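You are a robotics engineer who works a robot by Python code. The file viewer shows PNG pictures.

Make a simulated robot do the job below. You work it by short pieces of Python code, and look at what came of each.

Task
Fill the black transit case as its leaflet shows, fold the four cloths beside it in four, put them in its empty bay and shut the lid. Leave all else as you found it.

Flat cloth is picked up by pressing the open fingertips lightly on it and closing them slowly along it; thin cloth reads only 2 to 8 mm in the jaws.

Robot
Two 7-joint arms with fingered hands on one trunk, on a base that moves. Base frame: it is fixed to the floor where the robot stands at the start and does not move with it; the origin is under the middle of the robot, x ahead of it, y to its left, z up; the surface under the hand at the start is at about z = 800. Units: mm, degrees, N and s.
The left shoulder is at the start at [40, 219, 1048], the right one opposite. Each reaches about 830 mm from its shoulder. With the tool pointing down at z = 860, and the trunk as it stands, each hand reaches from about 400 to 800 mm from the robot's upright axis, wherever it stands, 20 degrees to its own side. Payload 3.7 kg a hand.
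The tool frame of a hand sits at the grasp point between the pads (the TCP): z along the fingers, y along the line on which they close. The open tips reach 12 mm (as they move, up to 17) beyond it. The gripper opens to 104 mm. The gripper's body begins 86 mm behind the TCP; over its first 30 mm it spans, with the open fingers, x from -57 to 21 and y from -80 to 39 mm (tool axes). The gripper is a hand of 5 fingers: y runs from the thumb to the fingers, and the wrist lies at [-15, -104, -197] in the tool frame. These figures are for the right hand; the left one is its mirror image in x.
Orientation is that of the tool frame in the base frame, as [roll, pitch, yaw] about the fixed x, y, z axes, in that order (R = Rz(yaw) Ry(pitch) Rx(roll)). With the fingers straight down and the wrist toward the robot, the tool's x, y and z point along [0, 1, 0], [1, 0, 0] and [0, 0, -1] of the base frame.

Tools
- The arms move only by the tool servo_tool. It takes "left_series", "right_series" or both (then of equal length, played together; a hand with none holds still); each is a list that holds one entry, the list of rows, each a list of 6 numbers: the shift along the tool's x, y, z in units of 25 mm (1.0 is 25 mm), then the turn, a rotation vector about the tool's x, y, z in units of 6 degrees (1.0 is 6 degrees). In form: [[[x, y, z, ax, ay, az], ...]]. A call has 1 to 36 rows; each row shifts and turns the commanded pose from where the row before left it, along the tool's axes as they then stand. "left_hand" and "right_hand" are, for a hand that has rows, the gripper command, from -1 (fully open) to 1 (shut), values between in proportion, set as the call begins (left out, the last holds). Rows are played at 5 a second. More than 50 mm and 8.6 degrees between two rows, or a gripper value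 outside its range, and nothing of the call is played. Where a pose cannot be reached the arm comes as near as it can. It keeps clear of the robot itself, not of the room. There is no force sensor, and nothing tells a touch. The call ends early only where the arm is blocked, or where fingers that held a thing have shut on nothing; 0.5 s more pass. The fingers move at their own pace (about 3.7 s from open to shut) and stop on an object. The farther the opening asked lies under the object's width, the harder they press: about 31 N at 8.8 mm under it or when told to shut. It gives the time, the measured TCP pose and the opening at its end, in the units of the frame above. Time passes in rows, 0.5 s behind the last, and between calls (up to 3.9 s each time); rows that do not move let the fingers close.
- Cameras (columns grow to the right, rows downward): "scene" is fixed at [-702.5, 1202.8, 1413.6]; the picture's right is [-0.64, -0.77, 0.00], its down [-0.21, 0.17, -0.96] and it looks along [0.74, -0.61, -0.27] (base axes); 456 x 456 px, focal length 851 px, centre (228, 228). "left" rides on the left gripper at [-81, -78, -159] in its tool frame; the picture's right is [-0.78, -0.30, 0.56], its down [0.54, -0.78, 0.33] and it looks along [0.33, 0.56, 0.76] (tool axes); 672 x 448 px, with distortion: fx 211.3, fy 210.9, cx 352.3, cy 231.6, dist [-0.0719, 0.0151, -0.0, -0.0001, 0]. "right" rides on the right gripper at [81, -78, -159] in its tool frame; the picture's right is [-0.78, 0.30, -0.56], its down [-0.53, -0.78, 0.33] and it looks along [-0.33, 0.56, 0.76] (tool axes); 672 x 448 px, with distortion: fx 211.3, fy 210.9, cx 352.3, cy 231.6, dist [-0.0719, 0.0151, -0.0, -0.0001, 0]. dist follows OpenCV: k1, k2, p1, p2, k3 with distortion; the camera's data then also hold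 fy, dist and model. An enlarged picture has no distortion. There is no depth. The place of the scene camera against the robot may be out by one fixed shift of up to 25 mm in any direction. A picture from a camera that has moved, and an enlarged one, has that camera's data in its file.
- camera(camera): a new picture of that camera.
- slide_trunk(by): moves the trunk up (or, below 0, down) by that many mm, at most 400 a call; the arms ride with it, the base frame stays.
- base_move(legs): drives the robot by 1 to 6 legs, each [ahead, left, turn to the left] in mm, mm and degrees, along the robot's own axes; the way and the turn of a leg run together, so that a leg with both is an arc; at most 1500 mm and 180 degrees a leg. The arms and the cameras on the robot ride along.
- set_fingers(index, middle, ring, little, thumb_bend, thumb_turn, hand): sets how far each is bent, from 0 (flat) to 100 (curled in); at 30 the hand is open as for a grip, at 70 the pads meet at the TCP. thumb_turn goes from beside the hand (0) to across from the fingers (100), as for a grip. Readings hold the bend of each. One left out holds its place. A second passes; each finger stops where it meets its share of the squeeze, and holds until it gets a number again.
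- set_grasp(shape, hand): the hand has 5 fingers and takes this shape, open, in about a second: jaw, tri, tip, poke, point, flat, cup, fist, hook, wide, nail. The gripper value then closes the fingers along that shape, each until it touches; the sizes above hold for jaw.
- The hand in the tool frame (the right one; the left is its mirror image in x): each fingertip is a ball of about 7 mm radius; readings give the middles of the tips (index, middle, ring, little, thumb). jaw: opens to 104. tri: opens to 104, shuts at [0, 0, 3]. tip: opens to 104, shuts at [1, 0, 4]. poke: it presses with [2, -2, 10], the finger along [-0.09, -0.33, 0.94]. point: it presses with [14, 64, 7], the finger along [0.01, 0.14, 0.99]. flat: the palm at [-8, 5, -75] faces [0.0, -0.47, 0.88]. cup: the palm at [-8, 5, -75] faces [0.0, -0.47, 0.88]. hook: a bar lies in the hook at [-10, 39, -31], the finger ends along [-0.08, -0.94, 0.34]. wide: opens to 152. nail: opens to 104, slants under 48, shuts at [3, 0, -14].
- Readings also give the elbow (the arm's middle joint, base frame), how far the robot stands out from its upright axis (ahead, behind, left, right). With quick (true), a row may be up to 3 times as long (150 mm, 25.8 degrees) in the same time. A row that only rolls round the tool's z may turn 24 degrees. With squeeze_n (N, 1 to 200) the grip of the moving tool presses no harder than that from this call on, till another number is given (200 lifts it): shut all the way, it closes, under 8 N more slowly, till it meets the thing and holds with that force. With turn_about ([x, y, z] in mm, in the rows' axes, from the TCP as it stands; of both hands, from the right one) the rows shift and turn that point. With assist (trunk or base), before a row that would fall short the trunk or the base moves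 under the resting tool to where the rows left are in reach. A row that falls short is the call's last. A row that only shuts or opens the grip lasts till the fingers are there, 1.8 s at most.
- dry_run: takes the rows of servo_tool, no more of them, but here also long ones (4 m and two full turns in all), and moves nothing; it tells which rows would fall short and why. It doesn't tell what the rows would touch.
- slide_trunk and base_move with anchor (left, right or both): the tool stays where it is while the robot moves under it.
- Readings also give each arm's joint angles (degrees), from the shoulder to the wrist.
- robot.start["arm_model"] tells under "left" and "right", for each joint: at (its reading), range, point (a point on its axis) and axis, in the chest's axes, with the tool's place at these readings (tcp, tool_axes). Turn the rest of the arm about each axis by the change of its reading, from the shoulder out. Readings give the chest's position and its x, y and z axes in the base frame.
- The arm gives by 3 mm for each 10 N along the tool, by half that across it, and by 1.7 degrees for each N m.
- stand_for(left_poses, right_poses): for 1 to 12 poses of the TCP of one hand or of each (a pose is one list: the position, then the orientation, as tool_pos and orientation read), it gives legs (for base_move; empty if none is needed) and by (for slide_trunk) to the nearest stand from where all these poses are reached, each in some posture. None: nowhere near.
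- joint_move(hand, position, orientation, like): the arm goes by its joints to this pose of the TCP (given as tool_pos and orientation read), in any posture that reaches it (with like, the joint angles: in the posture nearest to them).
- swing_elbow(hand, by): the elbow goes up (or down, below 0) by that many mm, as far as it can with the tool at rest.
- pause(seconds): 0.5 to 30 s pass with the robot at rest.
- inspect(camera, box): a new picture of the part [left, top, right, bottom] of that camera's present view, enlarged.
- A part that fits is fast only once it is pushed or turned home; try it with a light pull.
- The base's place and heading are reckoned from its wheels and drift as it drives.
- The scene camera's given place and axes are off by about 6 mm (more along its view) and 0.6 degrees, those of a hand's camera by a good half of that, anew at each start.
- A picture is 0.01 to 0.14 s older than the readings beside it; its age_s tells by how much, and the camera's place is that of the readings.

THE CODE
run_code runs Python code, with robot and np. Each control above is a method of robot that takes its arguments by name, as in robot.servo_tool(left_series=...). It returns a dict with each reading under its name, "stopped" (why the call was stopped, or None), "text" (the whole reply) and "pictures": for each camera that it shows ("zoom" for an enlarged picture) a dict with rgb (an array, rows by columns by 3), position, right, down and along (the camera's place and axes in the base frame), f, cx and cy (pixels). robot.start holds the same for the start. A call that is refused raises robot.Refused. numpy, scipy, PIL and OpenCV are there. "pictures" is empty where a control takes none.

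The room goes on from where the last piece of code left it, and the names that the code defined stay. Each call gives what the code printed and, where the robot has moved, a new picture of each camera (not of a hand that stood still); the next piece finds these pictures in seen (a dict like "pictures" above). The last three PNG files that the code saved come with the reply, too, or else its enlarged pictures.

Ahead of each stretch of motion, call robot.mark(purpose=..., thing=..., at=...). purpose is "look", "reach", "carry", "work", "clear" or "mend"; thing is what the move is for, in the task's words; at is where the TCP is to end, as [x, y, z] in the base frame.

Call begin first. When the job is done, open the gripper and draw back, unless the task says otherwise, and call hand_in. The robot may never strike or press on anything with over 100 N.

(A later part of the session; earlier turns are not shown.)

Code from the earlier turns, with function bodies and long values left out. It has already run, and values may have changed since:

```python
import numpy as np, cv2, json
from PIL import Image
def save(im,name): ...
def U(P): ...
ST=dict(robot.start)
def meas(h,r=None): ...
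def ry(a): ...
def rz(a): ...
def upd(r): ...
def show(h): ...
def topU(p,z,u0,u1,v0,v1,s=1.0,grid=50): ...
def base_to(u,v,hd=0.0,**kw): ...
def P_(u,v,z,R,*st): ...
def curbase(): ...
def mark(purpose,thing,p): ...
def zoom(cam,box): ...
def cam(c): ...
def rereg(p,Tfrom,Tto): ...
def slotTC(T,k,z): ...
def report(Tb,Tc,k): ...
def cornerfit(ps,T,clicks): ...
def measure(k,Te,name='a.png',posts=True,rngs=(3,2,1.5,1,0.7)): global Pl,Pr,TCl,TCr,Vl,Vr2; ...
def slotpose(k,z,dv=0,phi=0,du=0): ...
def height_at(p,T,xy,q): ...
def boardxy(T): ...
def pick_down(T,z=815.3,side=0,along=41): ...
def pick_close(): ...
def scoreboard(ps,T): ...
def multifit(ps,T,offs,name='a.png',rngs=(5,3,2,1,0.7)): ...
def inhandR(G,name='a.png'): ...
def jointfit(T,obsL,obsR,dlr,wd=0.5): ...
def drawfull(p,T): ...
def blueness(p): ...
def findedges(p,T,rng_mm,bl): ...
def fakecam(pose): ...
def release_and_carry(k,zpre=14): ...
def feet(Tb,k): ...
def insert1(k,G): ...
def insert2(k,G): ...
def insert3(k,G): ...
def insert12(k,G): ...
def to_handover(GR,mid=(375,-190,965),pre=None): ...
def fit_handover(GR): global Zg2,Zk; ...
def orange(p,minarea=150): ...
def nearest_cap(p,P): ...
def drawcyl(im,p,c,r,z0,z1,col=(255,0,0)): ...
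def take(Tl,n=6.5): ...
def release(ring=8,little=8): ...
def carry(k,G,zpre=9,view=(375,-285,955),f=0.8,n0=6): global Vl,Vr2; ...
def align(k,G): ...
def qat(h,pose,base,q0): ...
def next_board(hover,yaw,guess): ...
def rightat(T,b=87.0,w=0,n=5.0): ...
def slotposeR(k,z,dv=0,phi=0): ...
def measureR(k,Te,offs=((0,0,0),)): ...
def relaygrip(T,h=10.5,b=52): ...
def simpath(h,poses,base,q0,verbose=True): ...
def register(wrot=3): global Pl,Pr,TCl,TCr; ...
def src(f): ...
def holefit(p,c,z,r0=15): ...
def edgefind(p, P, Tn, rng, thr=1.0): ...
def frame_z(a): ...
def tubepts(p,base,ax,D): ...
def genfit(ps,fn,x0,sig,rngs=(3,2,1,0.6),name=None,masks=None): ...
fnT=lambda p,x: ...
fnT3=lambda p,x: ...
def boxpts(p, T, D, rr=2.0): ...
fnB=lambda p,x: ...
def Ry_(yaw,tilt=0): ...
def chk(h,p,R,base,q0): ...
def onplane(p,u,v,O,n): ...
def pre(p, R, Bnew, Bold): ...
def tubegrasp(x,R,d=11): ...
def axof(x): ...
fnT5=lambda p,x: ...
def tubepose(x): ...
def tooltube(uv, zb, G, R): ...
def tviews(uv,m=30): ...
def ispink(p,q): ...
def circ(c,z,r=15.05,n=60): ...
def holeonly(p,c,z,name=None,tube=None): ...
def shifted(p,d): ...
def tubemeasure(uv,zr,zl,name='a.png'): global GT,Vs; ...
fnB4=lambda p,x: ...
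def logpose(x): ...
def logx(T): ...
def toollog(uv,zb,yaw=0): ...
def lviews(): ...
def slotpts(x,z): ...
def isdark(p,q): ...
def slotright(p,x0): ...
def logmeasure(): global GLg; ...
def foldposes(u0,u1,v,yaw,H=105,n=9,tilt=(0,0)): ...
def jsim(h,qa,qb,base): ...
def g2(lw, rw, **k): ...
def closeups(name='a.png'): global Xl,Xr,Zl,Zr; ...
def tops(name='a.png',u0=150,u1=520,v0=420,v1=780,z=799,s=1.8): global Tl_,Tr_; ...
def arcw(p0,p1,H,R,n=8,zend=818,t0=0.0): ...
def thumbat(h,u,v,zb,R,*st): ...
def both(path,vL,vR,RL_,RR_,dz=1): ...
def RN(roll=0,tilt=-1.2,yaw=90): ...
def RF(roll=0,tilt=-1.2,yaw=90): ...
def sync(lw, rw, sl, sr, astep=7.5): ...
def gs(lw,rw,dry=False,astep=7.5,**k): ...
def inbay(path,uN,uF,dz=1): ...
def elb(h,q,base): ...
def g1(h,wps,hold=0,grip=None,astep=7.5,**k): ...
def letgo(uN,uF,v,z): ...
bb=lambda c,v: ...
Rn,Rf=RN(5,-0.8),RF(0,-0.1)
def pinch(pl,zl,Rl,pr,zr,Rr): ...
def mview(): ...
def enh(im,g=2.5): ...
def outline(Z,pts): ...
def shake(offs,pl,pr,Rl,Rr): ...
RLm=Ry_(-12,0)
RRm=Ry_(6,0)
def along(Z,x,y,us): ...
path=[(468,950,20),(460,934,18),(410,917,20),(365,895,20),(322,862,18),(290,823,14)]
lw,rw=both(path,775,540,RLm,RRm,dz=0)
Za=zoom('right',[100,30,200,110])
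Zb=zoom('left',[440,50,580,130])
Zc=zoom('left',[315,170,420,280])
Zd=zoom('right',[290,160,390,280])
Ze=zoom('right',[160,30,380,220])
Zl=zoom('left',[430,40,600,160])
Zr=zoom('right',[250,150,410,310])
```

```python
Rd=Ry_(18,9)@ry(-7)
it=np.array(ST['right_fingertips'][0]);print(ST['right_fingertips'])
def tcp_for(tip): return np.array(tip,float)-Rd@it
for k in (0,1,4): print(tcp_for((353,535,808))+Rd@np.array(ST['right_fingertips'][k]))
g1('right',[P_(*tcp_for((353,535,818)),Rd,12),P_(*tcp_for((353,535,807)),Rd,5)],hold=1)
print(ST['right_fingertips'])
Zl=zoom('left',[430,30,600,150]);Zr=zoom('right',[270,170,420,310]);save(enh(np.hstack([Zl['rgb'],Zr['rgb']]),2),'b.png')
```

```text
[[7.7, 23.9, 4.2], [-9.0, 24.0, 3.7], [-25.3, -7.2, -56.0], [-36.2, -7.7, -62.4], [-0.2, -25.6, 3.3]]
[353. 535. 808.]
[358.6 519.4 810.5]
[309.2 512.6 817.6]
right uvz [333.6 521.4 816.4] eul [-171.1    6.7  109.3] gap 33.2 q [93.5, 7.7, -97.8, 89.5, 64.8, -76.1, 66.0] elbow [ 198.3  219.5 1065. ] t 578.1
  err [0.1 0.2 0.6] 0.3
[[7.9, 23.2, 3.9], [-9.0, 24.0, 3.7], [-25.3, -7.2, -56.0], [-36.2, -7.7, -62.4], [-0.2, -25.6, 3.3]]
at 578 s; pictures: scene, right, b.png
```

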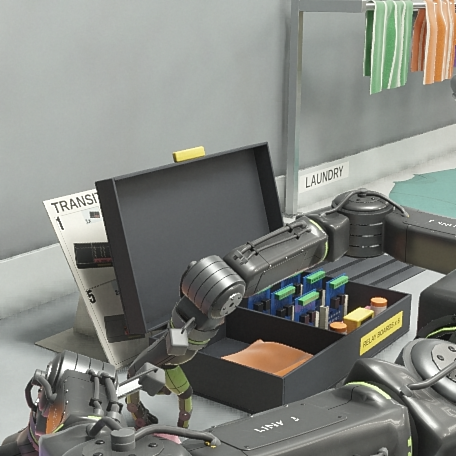

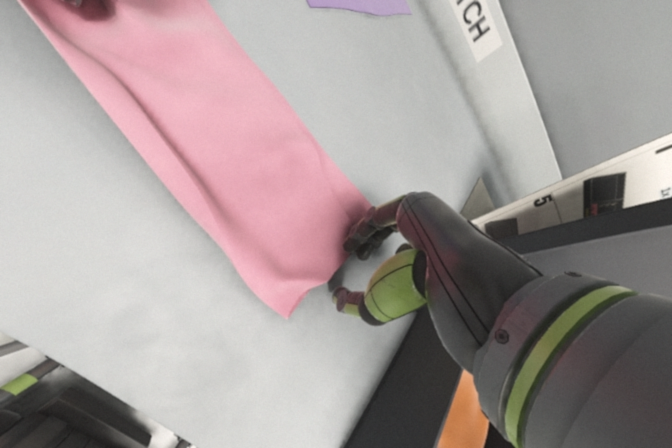

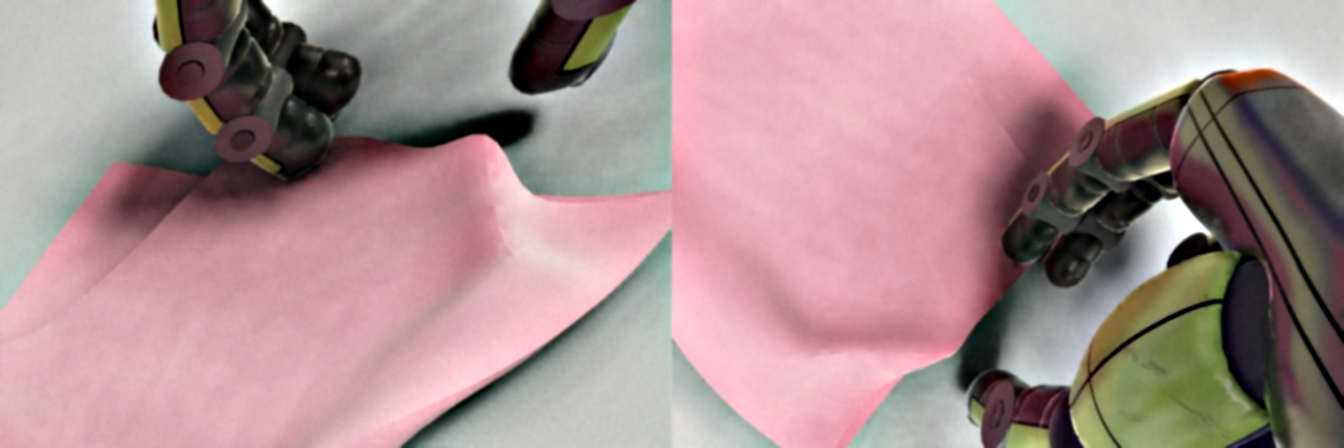

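```python
g1('right',[P_(*tcp_for((354,535,805.8)),Rd),P_(*tcp_for((391,540,805.8)),Rd,6)],hold=1)
tops('a.png',u0=220,u1=460,v0=480,v1=840,z=802,s=1.9)
Zl=zoom('left',[410,30,600,160]);Zr=zoom('right',[220,150,420,340]);save(enh(np.hstack([Zl['rgb'],Zr['rgb']]),2),'b.png')
```

```text
right uvz [371.5 526.6 816.2] eul [-171.2    6.6  109.4] gap 33.2 q [92.3, 5.1, -96.9, 79.3, 65.8, -73.4, 58.6] elbow [ 198.9  234.9 1059. ] t 580.3
  err [0.  0.4 1.6] 0.5
at 580 s; pictures: scene, right, a.png, b.png
```

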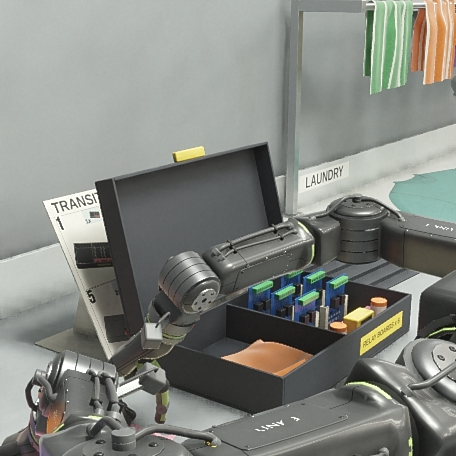

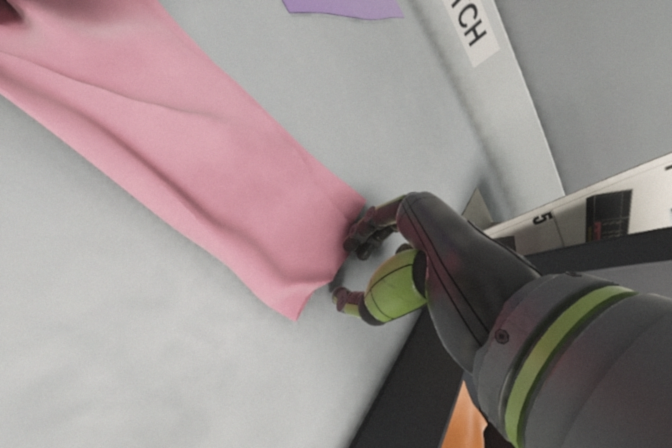

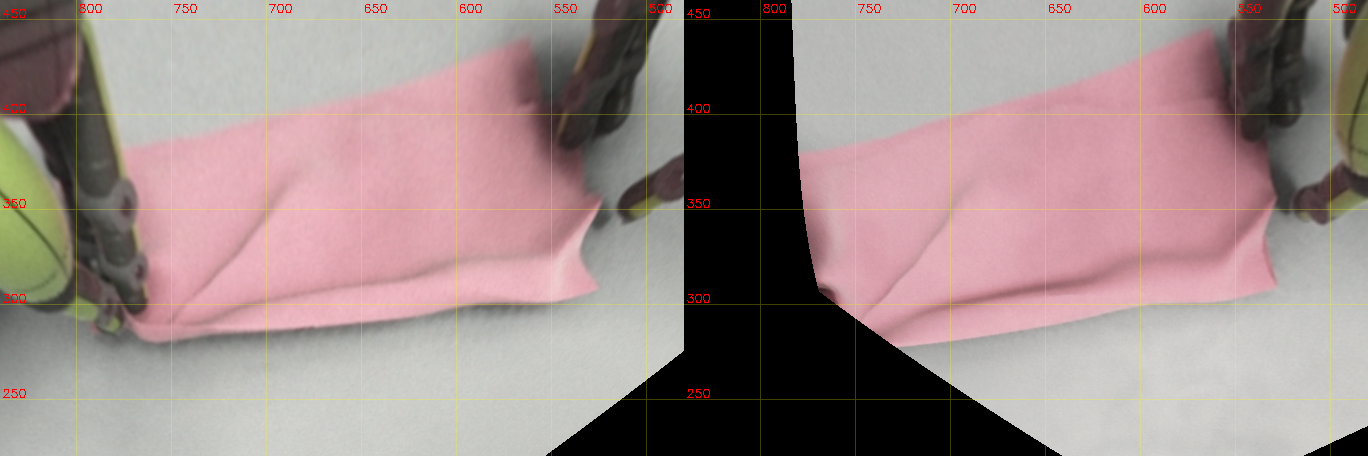

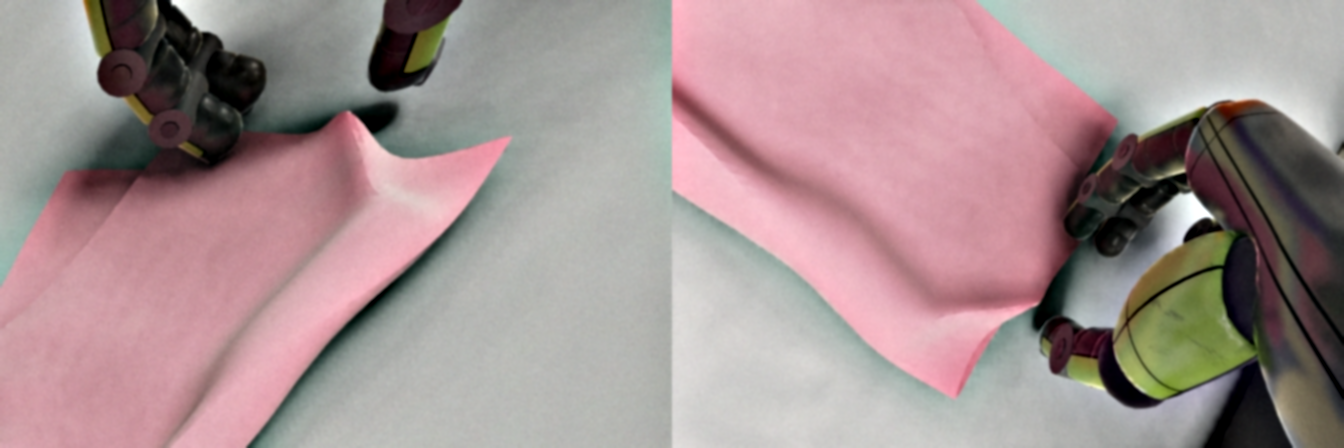

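```python
Rd2=Ry_(-3,0.5)@ry(-4)
# tips at gap 62: index (8,38,4) thumb (0,-38,3)
c=np.array([354,536.5,812.5])
for t in ([8,38,4],[-9,38,4],[0,-38,3]): print(c+Rd2@np.array(t))
g1('right',[P_(368,528,826,Ry_(14,7)@ry(-6),8),P_(356,536,828,Rd2,8),P_(354,536.5,824,Rd2)],grip=-0.19,hold=1)
print(ST['right_fingertips'])
tops('a.png',u0=270,u1=470,v0=490,v1=690,z=802,s=3)
```

```text
[392.3 542.2 807.6]
[391.4 525.3 808.8]
[316.  538.3 809.8]
right uvz [354.1 536.4 823.6] eul [-179.4    3.6   87.2] gap 61.3 q [94.1, 2.1, -99.1, 86.3, 57.8, -83.8, 90.3] elbow [ 198.6  250.3 1066. ] t 581.9
  err [ 0.1 -0.1 -0.4] 0.4
[[9.6, 38.7, 3.9], [-8.7, 38.2, 3.0], [-25.3, -7.2, -56.0], [-36.2, -7.7, -62.4], [-0.5, -38.7, 2.9]]
at 582 s; pictures: scene, right, a.png
```

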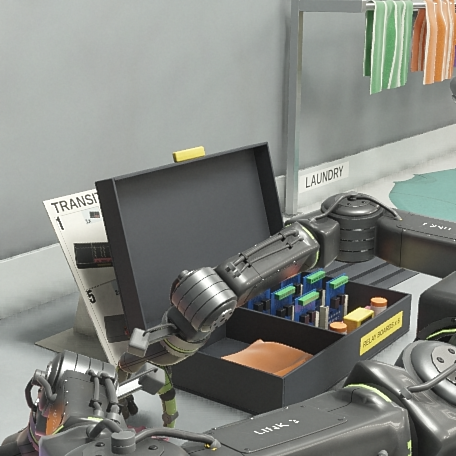

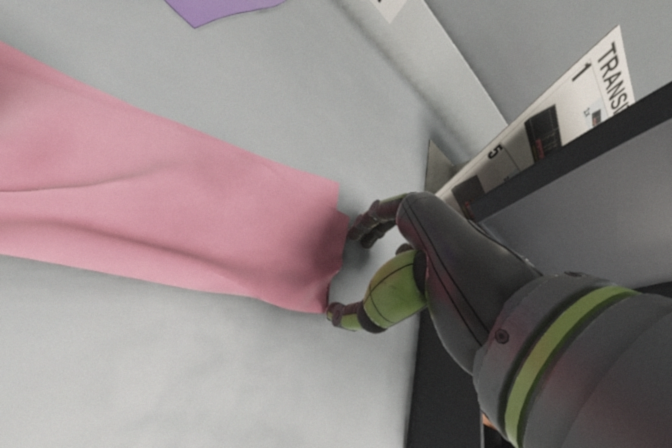

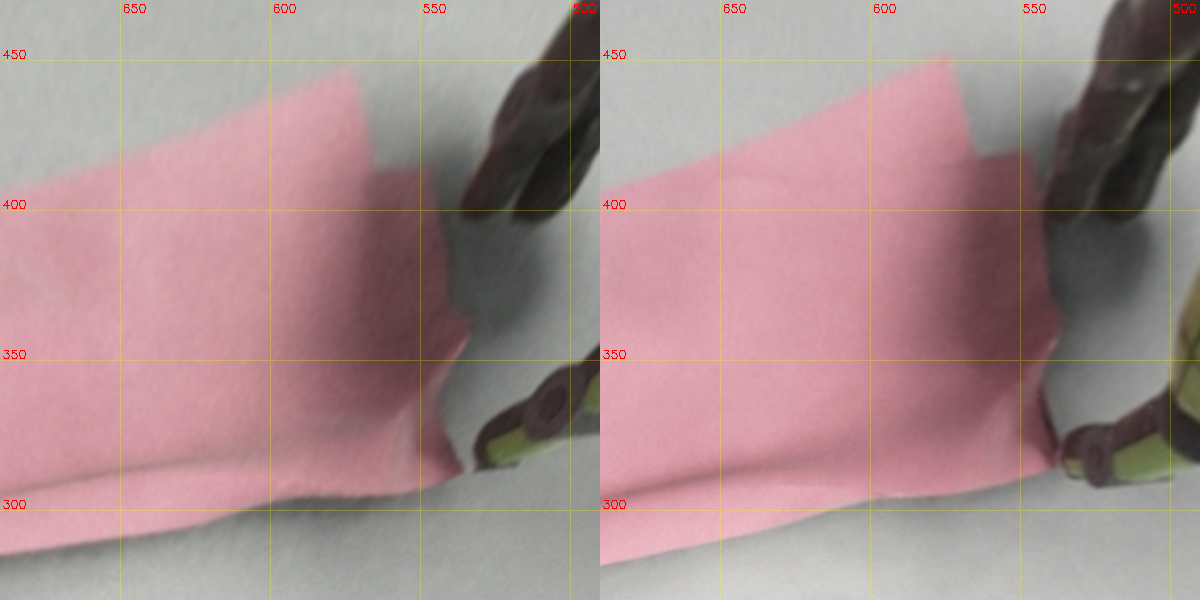

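```python
g1('right',[P_(361,545,820,Rd2,10),P_(361,545,810.3,Rd2,5)],hold=1)
g1('right',[P_(374.5,544.5,810,Rd2,2.7)],grip=-0.69,hold=2)
print(ST['right_fingertips'])
tops('a.png',u0=270,u1=470,v0=490,v1=690,z=802,s=3)
```

```text
right uvz [360.7 545.6 812.3] eul [-179.6    3.5   87.4] gap 61.0 q [92.6, 0.3, -99.6, 82.9, 56.6, -82.4, 89.5] elbow [ 198.   260.9 1057.1] t 583.1
  err [-0.3  0.6  2. ] 0.6
right uvz [374.6 544.7 811.7] eul [-179.7    3.8   87.1] gap 87.6 q [93.2, -0.5, -100.5, 79.5, 57.7, -80.6, 87.7] elbow [ 198.2  265.8 1059.1] t 585.2
  err [0.1 0.2 1.7] 0.3
[[9.3, 50.8, 3.9], [-9.0, 50.8, 3.9], [-25.3, -7.2, -56.0], [-36.2, -7.7, -62.4], [0.3, -51.6, 3.1]]
at 585 s; pictures: scene, right, a.png
```

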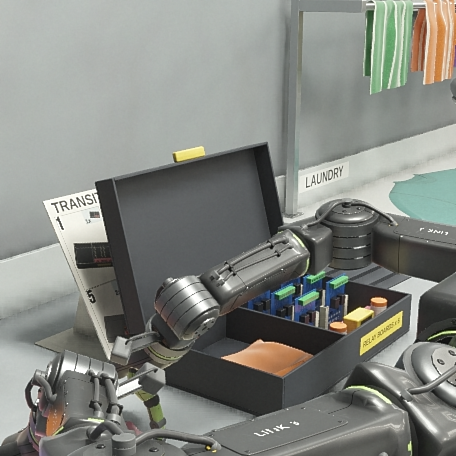

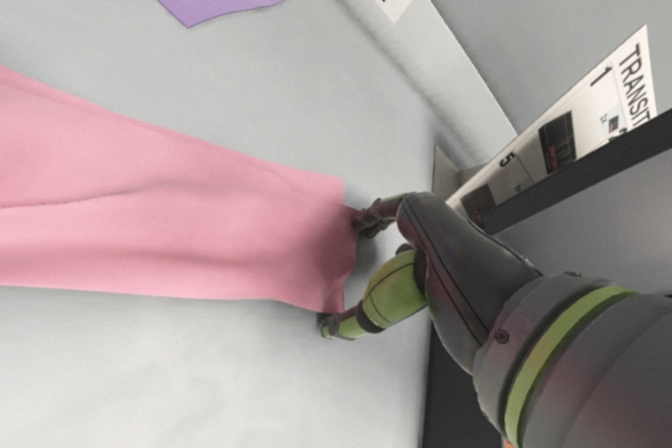

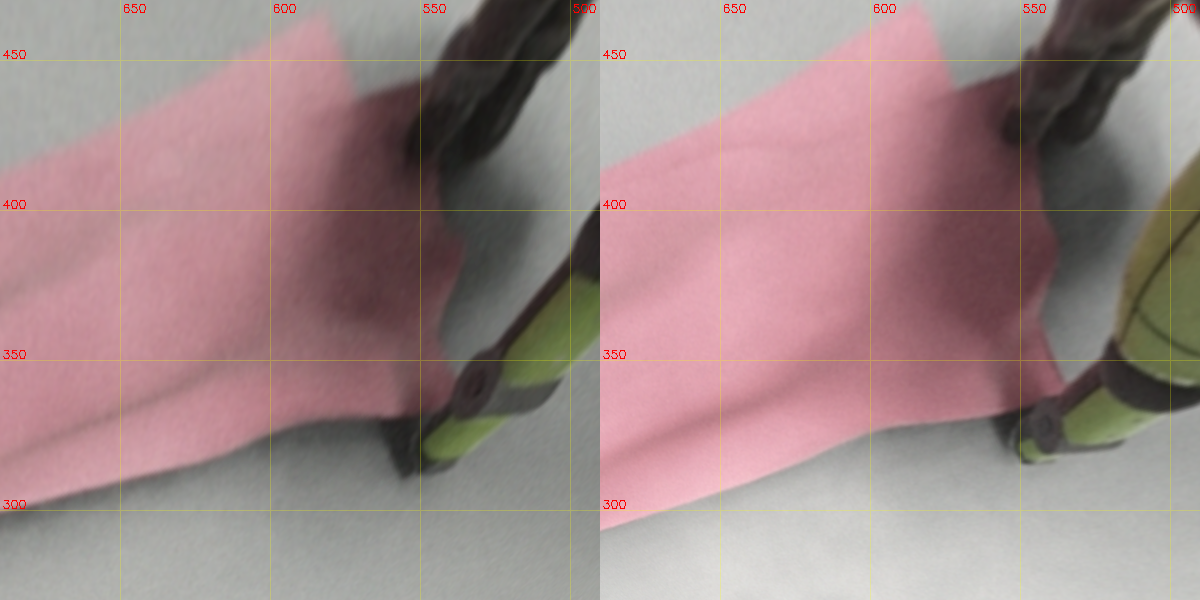

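```python
mark('clear','pink cloth',(300,760,870))
lw=[P_(287,774,819,RLm)]+[P_(283,774,818,RLm)]*3+[P_(281,774,822,RLm),P_(281,774,850,RLm,12)]
rw=[P_(374,544,816,Rd2),P_(374,544,824,Rd2),P_(376,546,836,Rd2),P_(380,550,850,Ry_(3,0)),P_(385,555,860,Ry_(10,0)),P_(395,565,870,Ry_(25,0),20)]
gs(lw,rw,lg=0.04,rg=0.04)
tops('a.png',u0=220,u1=500,v0=490,v1=850,z=802,s=1.9)
```

```text
left uvz [280.5 773.5 850.4] eul [179.9   0.2  77.6] gap 50.3 q [117.5, 79.5, -119.7, 122.9, 71.2, -53.7, 37.4] elbow [ -51.2  988.9 1073. ] t 587.4
  err [-0.5 -0.5  0.4] 0.5
right uvz [395.5 565.5 870.2] eul [179.9  -0.1 115. ] gap 48.9 q [95.2, 5.6, -93.2, 77.9, 66.1, -64.4, 54.7] elbow [ 198.   232.  1075.2] t 587.4
  err [0.5 0.5 0.2] 0.1
at 587 s; pictures: scene, right, left, a.png
```

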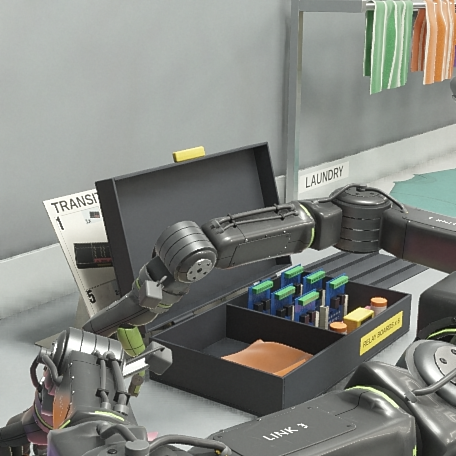

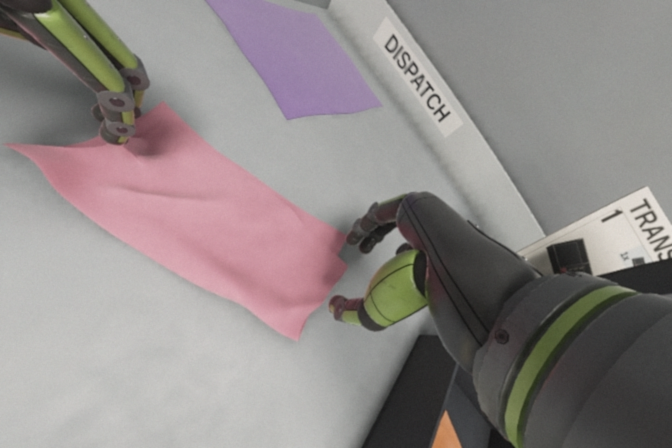

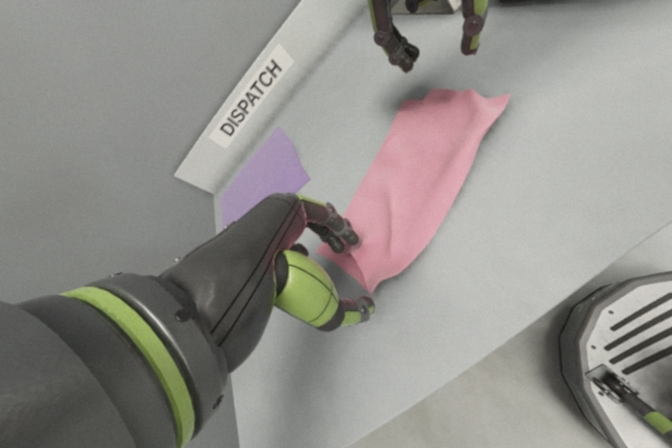

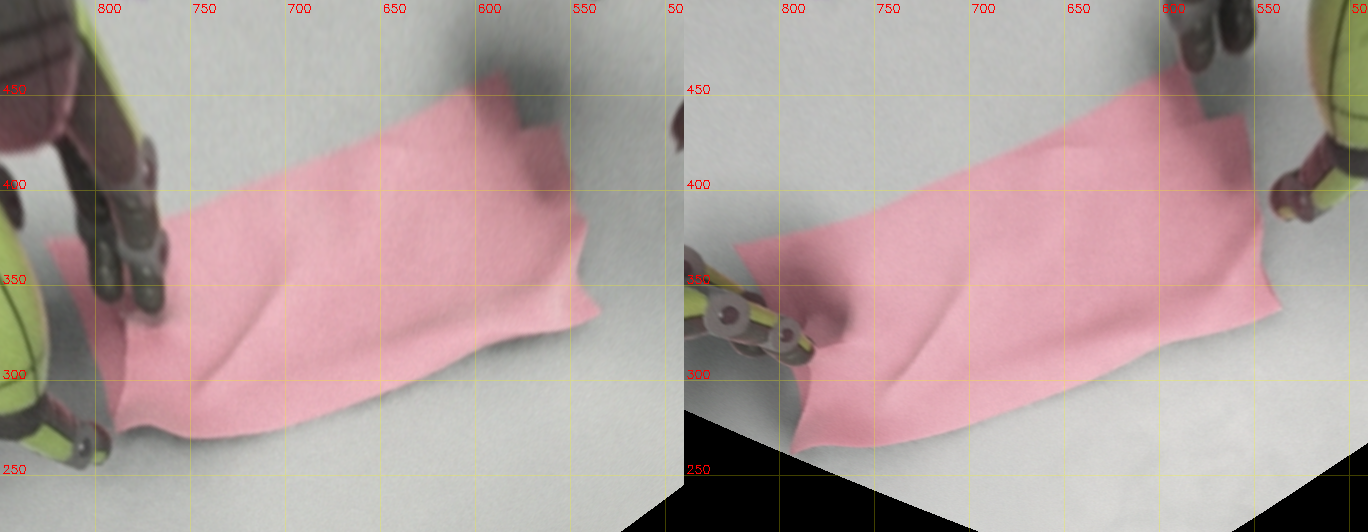

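```python
ph=16;Rn2=rz(ph)@Rn;Rf2=rz(ph)@Rf
N=np.array([298.5,666.5]);F=N+96*np.array([np.cos(np.radians(ph)),np.sin(np.radians(ph))])
lw=[P_(280,740,858,Ry_(-45,0),20),P_(290,690,850,RN(5,-0.8,70),20),P_(*N,832,Rn2,16)]
rw=[P_(415,600,872,Ry_(68,0),20),P_(402,665,856,RF(0,-0.1,102),20),P_(*F,833,Rf2,16)]
gs(lw,rw,dry=True)
```

```text
14 right hand would fall short: row 10, 11, 12, 13, 14 (row 10: joint 2 at its end (1 is at the shoulder); short by 13.0 mm and 6.0 degrees; no clear posture reaches the last pose from here; it does with the base 71.0 mm ahead and 71.0 to the left; it does with the tool turned by [15.0, -26.0, 0.0] degrees about the base axes; with assist the robot looks for a place from which the rows are in reach)
at 587 s; pictures: scene
```

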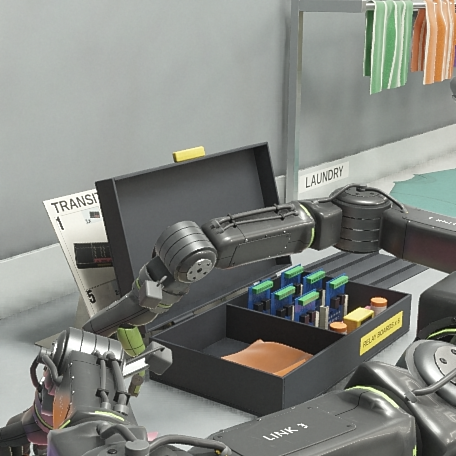

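```python
print(curbase())
qL=ST['left_joint angles'];qR=ST['right_joint angles']
for b in [(-162,459,0),(-110,520,0),(-90,530,0),(-120,580,0),(-120,520,10),(-140,620,0),(-100,500,8)]:
    try:
        base=(b[0],b[1],b[2],curbase()[3]) if len(curbase())==4 else b
        print(b,chk('right',(*F,810),Rf2,base,qR),chk('left',(*N,810),Rn2,base,qL))
    except Exception as e: print(b,e)
```

```text
(np.float64(-157.89226670254308), np.float64(462.5369197323961), np.float64(0.40000000000000036), np.float64(1046.2))
(-162, 459, 0) (-1, array([ 84., -21., -81.,   4., 115., -75., -77.])) (np.float64(33.0), array([  98.,   62., -108.,  105.,  112.,  -45.,  -44.]))
(-110, 520, 0) (np.float64(11.0), array([ 82., -12., -80.,  40., 108., -71., -60.])) (np.float64(24.0), array([ 101.,   60., -111.,  120.,   97.,  -39.,  -22.]))
(-90, 530, 0) (np.float64(17.0), array([ 81.,  -6., -82.,  53., 107., -68., -54.])) (np.float64(20.0), array([ 101.,   61., -112.,  124.,   92.,  -39.,  -15.]))
(-120, 580, 0) (np.float64(22.0), array([ 81.,  -1., -80.,  51., 109., -72., -60.])) (np.float64(26.0), array([ 101.,   49., -112.,  118.,   90.,  -37.,   -8.]))
(-120, 520, 10) (np.float64(28.0), array([ 81.,   5., -81.,  56., 106., -67., -52.])) (np.float64(34.0), array([  98.,   44., -108.,  109.,  105.,  -40.,  -30.]))
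(-140, 620, 0) (np.float64(26.0), array([ 81.,   3., -80.,  49., 110., -74., -65.])) (np.float64(29.0), array([ 101.,   40., -112.,  112.,   90.,  -35.,   -4.]))
(-100, 500, 8) (np.float64(23.0), array([ 81.,   0., -82.,  55., 105., -66., -50.])) (np.float64(29.0), array([  99.,   52., -109.,  115.,  104.,  -40.,  -30.]))
at 587 s; pictures: none, as the robot has not moved
```

```python
for b in [(-162,459,0),(-110,520,0),(-90,510,0),(-100,500,4),(-100,490,6),(-120,510,8),(-120,480,10),(-100,470,8),(-90,480,5)]:
    base=(*b,1046)
    print(b,chk('right',(*F,810),Rf2,base,qR)[0],chk('left',(*N,810),Rn2,base,qL)[0],'| bay',chk('left',(290,250,858),Rn,base,qL),chk('right',(386,250,858),Rf,base,qR)[0],chk('left',(290,250,940),Rn,base,qL)[0])
```

```text
(-162, 459, 0) -1 33.0 | bay (np.float64(19.0), array([ 96.,  -4., -96.,  71., 105., -48., -20.])) 35.0 19.0
(-110, 520, 0) 11.0 24.0 | bay (np.float64(9.0), array([ 97., -13., -97.,  70., 100., -46.,  -9.])) 35.0 10.0
(-90, 510, 0) 13.0 20.0 | bay (np.float64(11.0), array([ 99., -11., -98.,  77.,  98., -44.,  -3.])) 37.0 12.0
(-100, 500, 4) 16.0 26.0 | bay (np.float64(9.0), array([ 97., -14., -97.,  74., 100., -46.,  -9.])) 39.0 9.0
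(-100, 490, 6) 18.0 28.0 | bay (np.float64(8.0), array([ 97., -15., -96.,  74., 101., -46., -11.])) 40.0 9.0
(-120, 510, 8) 23.0 33.0 | bay (-1, array([ 91., -21., -90.,  62.,  98., -52., -18.])) 38.0 -1
(-120, 480, 10) 20.0 34.0 | bay (np.float64(4.0), array([ 95., -18., -94.,  67., 103., -49., -20.])) 41.0 4.0
(-100, 470, 8) 17.0 31.0 | bay (np.float64(9.0), array([ 97., -13., -97.,  76., 101., -46., -12.])) 42.0 10.0
(-90, 480, 5) 15.0 25.0 | bay (np.float64(11.0), array([ 99., -11., -98.,  80., 100., -44.,  -7.])) 41.0 12.0
at 587 s; pictures: none, as the robot has not moved
```

```python
mark('reach','pink cloth',(*F,812))
base_to(-95,478,5);CMD={}
show('left');show('right')
lw=[P_(305,765,860,Ry_(-42,0),22),P_(296,695,850,RN(5,-0.8,68),20),P_(*N,832,Rn2,16)]
rw=[P_(430,640,872,Ry_(68,0),20),P_(402,672,856,RF(0,-0.1,100),20),P_(*F,833,Rf2,16)]
gs(lw,rw,dry=True)
```

```text
None [-206.2, 444.0, 18.7] [-92.7 480.7   0. ] [620.0, 400.0, 600.0, 290.0] [-205.5, 445.0, 1046.1]
left uvz [319.9 825.8 850.4] eul [179.9   0.2  82.2] gap 50.3 q [117.5, 79.5, -119.7, 123.0, 71.1, -53.8, 37.5] elbow [ -27.3 1014.8 1073.1] t 589.0
right uvz [451.  627.  869.9] eul [179.9  -0.1 119.4] gap 49.0 q [95.2, 5.8, -93.3, 78.3, 66.0, -64.4, 55.0] elbow [ 281.   279.3 1075. ] t 589.0
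14 every row is in reach
at 589 s; pictures: scene, right, left
```

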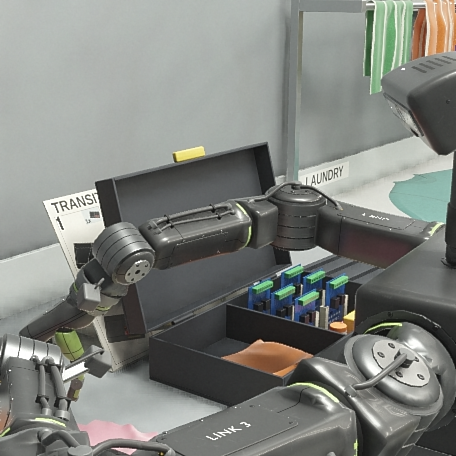

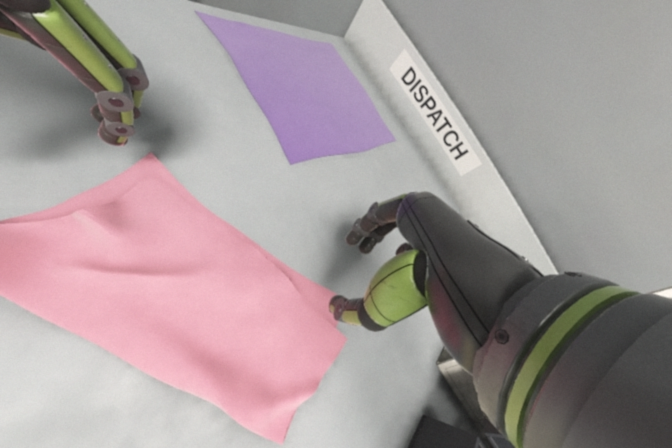

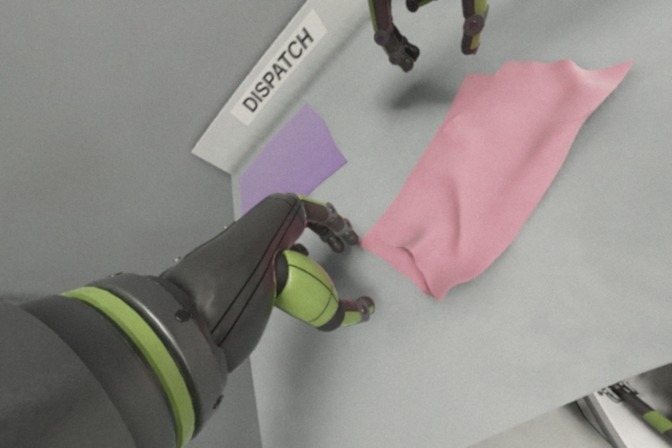

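```python
tops('a.png',u0=220,u1=500,v0=490,v1=850,z=802,s=1.9)
im=np.array(Image.open('a.png'))
Ze=zoom('right',[0,130,380,448]);save(enh(topU(Ze,802,220,500,490,850,2.6),3.5),'b.png')
```

```text
at 589 s; pictures: a.png, b.png
```

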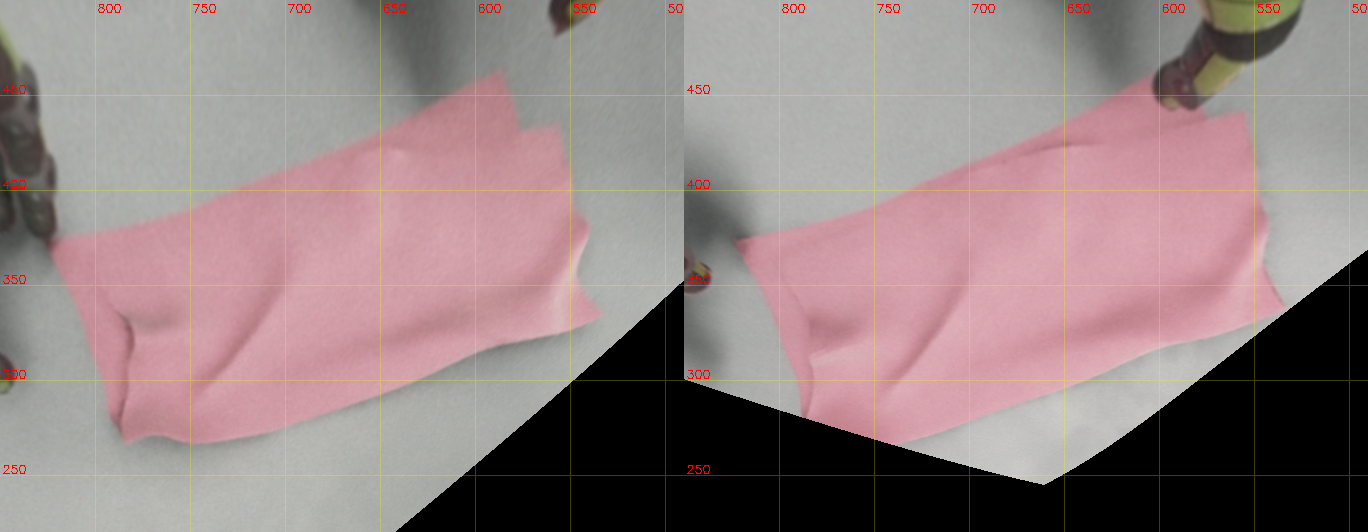

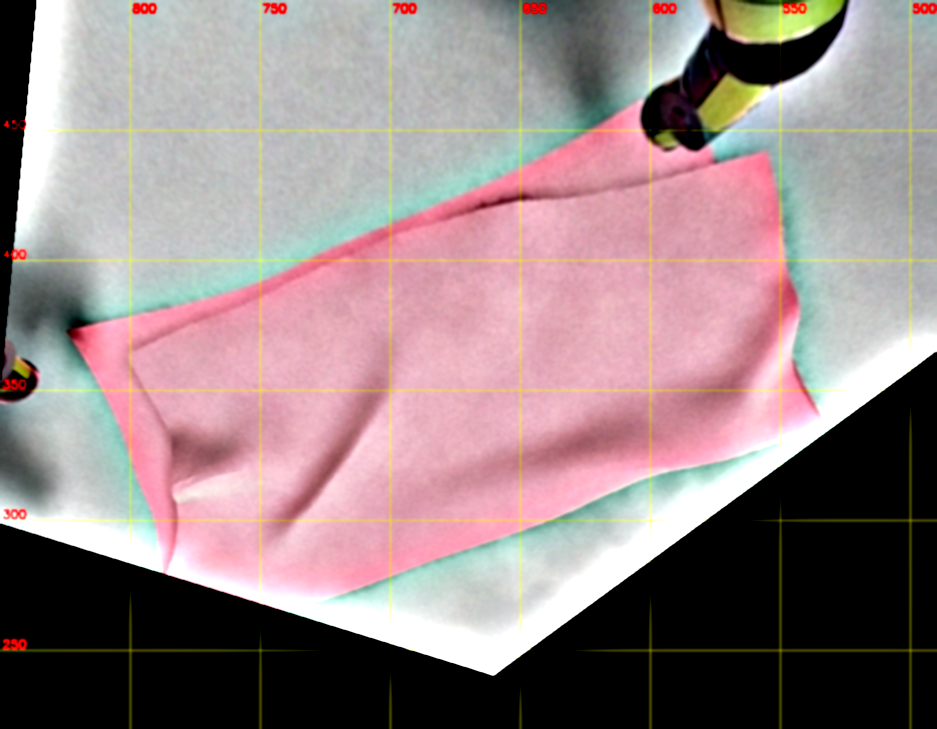

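```python
Rn2=rz(18)@Rn;Rf2=rz(19)@Rf
N=np.array([302.,667.]);F=np.array([392.5,693.])
lw=[P_(305,765,860,Ry_(-42,0),22),P_(296,695,850,RN(5,-0.8,66),20),P_(*N,828,Rn2,16)]
rw=[P_(430,640,872,Ry_(68,0),20),P_(402,672,856,RF(0,-0.1,102),20),P_(*F,829,Rf2,16)]
gs(lw,rw,dry=True)
gs(lw,rw)
def tipsU(h):
    p,R=meas(h);return [U(p+R@np.array(ST[h+'_fingertips'][k])).round(1) for k in (0,1,4)]
def topsT(name,u0,u1,v0,v1,z,s):
    out=[]
    for c in ('left','right'):
        im=topU(cam(c),z,u0,u1,v0,v1,s).copy()
        for t in tipsU(c): cv2.circle(im,(int((v1-t[1])*s),int((u1-t[0])*s)),int(7*s),(0,0,255),1)
        out.append(im)
    save(np.hstack(out),name)
print(tipsU('left'),tipsU('right'))
topsT('a.png',250,470,570,790,802,3)
```

```text
14 every row is in reach
left uvz [302.9 667.7 827.1] eul [179.1  -4.9  18. ] gap 50.3 q [106.3, 60.1, -114.2, 118.8, 105.2, -40.8, -28.7] elbow [  74.3  980.1 1087.9] t 593.0
  err [ 0.9  0.7 -0.9] 0.1
right uvz [393.5 692.9 829.2] eul [ 179.8   -0.1 -161.1] gap 49.0 q [84.3, -9.1, -81.5, 44.3, 109.6, -69.8, -56.3] elbow [ 266.8  359.1 1019. ] t 593.0
  err [ 1.  -0.1  0.2] 0.2
[array([304.5, 634.1, 822.7]), array([321.8, 640.1, 824.7]), array([293. , 699.2, 824. ])] [array([375.5, 721.1, 824.8]), array([391.4, 726.1, 825.7]), array([404.7, 661.4, 826.2])]
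at 593 s; pictures: scene, right, left, a.png
```

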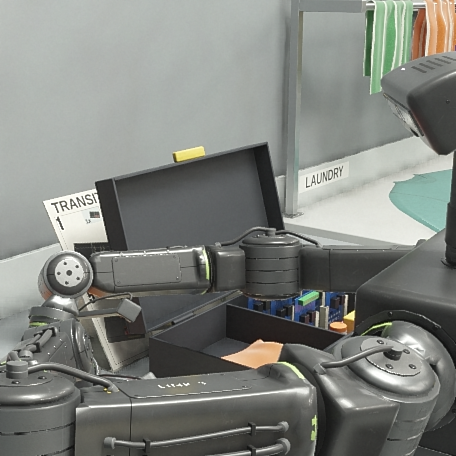

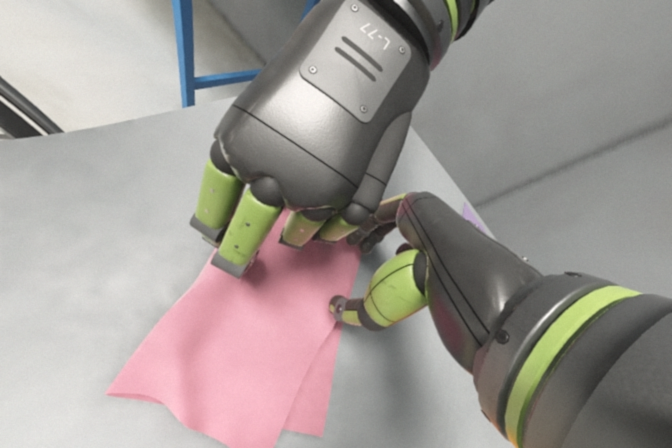

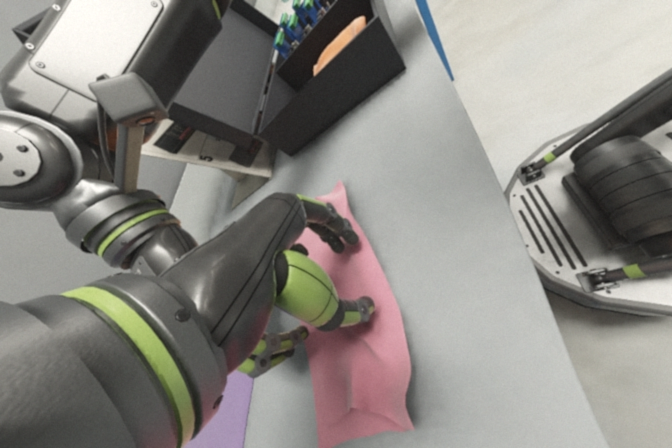

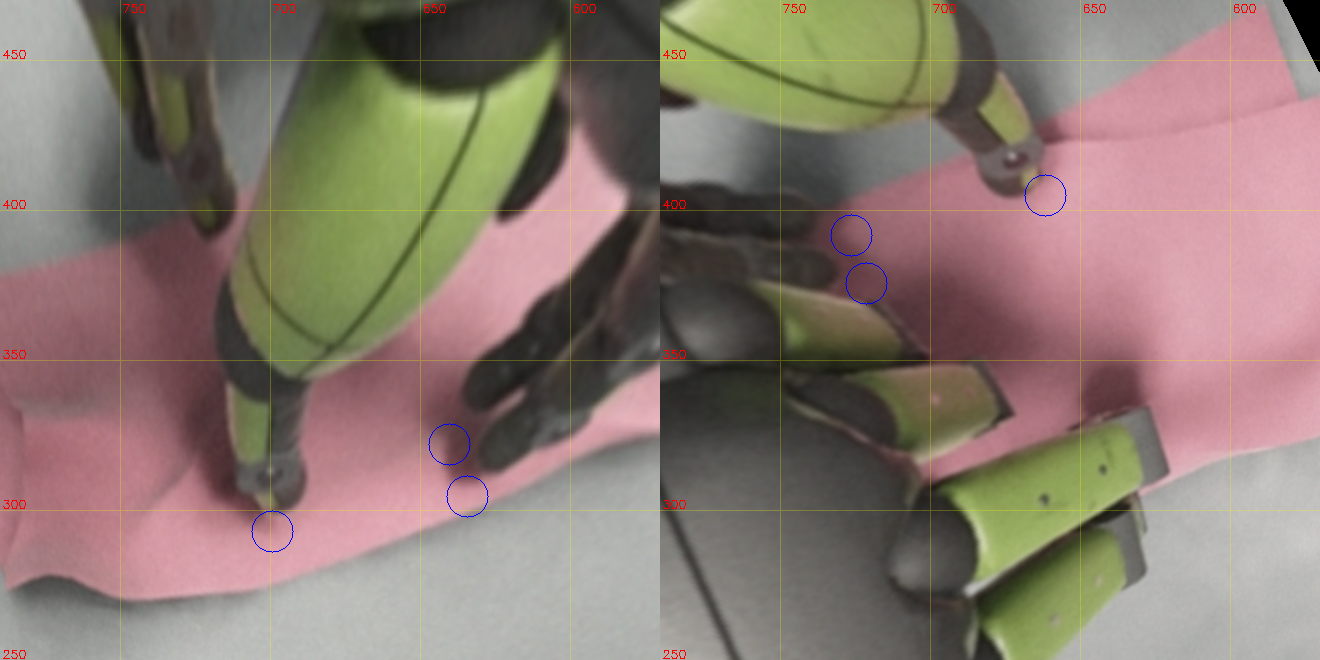

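```python
N=np.array([302.5,666.5]);F=np.array([392.5,693.])
gs([P_(*N,815,Rn2,10),P_(*N,809,Rn2,4)],[P_(*F,816,Rf2,10),P_(*F,810,Rf2,4)],hold=1)
```

```text
left uvz [303.4 667.1 810.7] eul [179.2  -5.   18.1] gap 50.5 q [105.4, 59.3, -116.5, 118.3, 103.9, -38.1, -29.1] elbow [  78.9  978.  1086. ] t 594.5
  err [0.9 0.6 1.7] 0.1
right uvz [393.4 693.8 811.6] eul [ 179.8    0.  -161.1] gap 49.1 q [82.4, -9.7, -81.8, 43.0, 108.7, -68.9, -57.7] elbow [ 264.7  362.6 1009.1] t 594.5
  err [0.9 0.8 1.6] 0.1
at 595 s; pictures: scene, right, left
```

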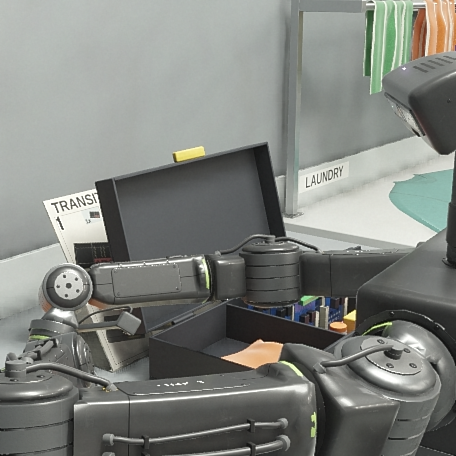

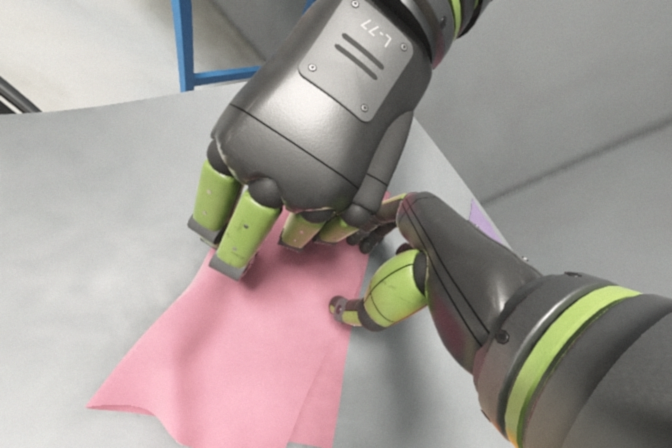

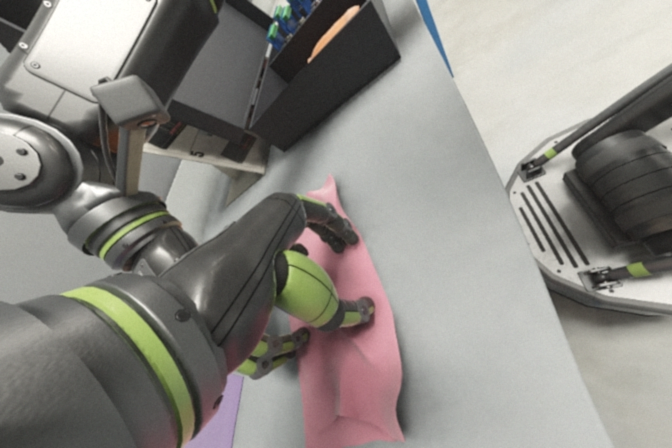

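```python
mark('work','pink cloth',(*F,810))
pinch(tuple(N),808.6,Rn2,tuple(F),808.7,Rf2)
Zl=zoom('left',[270,200,440,380]);Zr=zoom('right',[200,170,400,350]);save(enh(np.hstack([Zl['rgb'],Zr['rgb']]),1.6),'a.png')
```

```text
left uvz [304.4 667.  810.1] eul [179.1  -5.1  18. ] gap 5.5 q [105.2, 59.2, -116.5, 118.2, 103.8, -38.0, -29.2] elbow [  79.   977.8 1085. ] t 597.4
  err [1.9 0.5 0.3] 0.1
right uvz [393.  693.7 811.4] eul [ 179.8   -0.1 -161.1] gap 0.0 q [82.4, -9.6, -81.8, 43.3, 108.7, -68.9, -57.5] elbow [ 264.7  362.6 1009.1] t 597.4
  err [0.5 0.7 1.5] 0.2
5.5 [[-8.0, -2.8, 2.2], [9.5, -1.6, 2.3], [25.0, -6.7, -57.7], [35.4, -8.1, -62.3], [1.0, -18.3, 1.5]] 0.0 [[9.0, -1.5, 2.7], [-10.1, -4.4, 0.8], [-24.6, -7.5, -58.2], [-35.7, -8.4, -65.1], [2.0, -14.2, 1.6]]
at 598 s; pictures: scene, right, left, a.png
```

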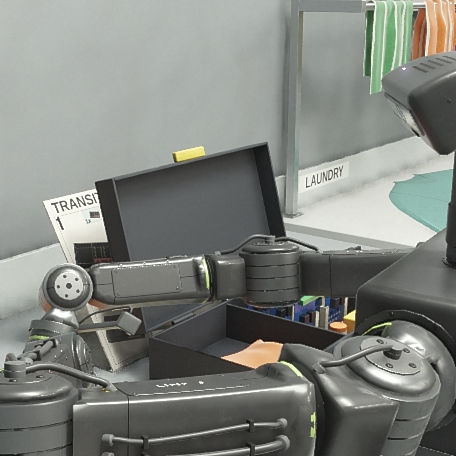

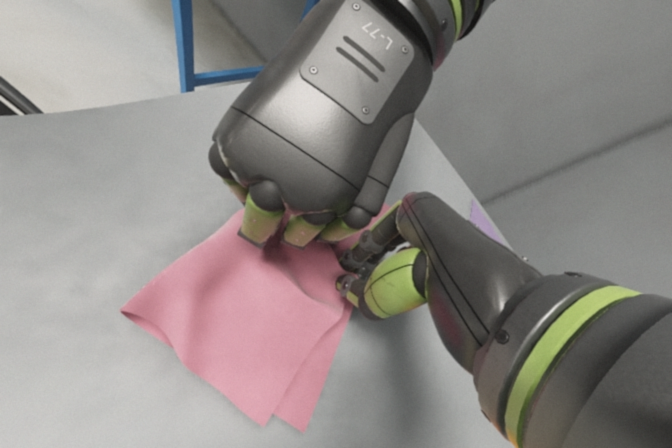

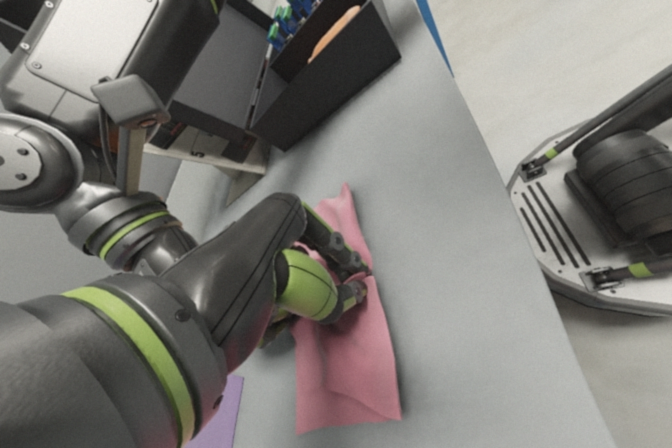

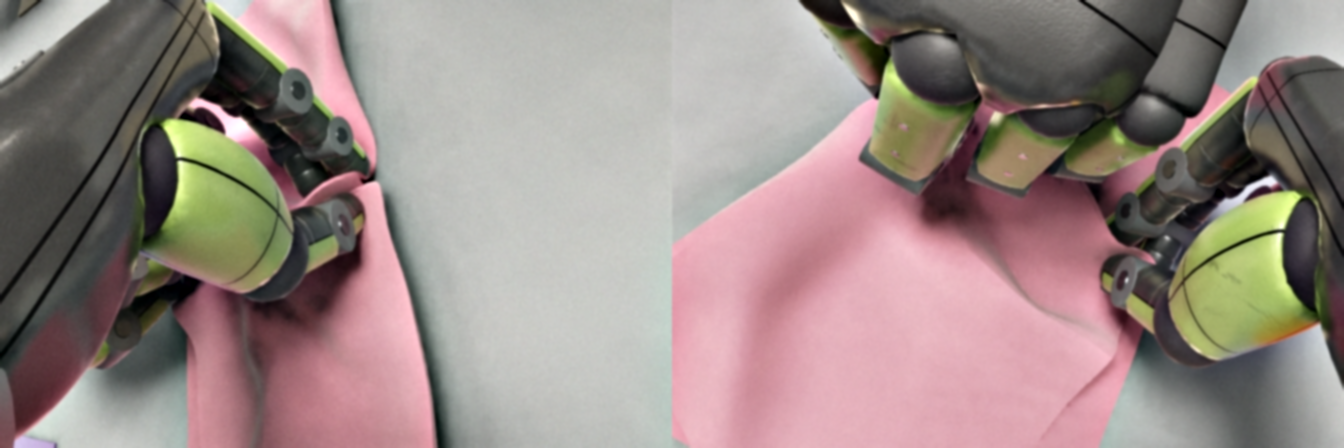

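```python
g2([P_(*N,811,Rn2)]*3,[P_(*F,811.2,Rf2)]*3,lg=1,rg=1)
print(ST['left_finger_gap'],ST['left_fingertips'],ST['right_finger_gap'],ST['right_fingertips'])
if ST['left_finger_gap']<3.5:
    gs([P_(*N,852,Rn2,9)],[P_(*F,853,Rf2,9)])
Zl=zoom('left',[270,200,440,380]);Zr=zoom('right',[200,170,400,350]);save(enh(np.hstack([Zl['rgb'],Zr['rgb']]),1.6),'a.png')
```

```text
left uvz [304.  667.3 811.4] eul [179.   -5.1  17.9] gap 0.0 q [105.3, 59.4, -116.3, 118.4, 103.9, -38.1, -29.3] elbow [  78.1  978.2 1084.9] t 598.9
  err [1.5 0.8 0.4] 0.3
right uvz [393.3 693.7 811.8] eul [ 179.8   -0.1 -161.1] gap 0.0 q [82.4, -9.6, -81.7, 43.3, 108.6, -68.9, -57.4] elbow [ 264.4  361.8 1009.1] t 598.9
  err [0.8 0.7 0.6] 0.2
0.0 [[-7.6, -2.1, 2.8], [8.7, -2.7, 2.6], [24.3, -5.3, -64.7], [35.9, -5.6, -69.6], [-0.1, -17.3, 1.3]] 0.0 [[7.9, -0.2, 2.5], [-8.8, -4.4, 1.7], [-24.9, -4.3, -65.4], [-37.3, -6.3, -70.2], [1.6, -13.1, 1.0]]
left uvz [303.2 667.1 851. ] eul [179.1  -4.9  18. ] gap 0.0 q [109.3, 60.3, -112.9, 119.0, 107.9, -43.6, -28.5] elbow [  71.3  980.9 1097. ] t 600.4
  err [ 0.7  0.6 -1. ] 0.1
right uvz [393.5 693.6 853.4] eul [ 179.8   -0.1 -161.1] gap 0.0 q [87.9, -9.0, -83.8, 44.3, 113.9, -70.2, -55.5] elbow [ 268.1  360.  1038.2] t 600.4
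  err [1.  0.6 0.4] 0.2
at 601 s; pictures: scene, right, left, a.png
```

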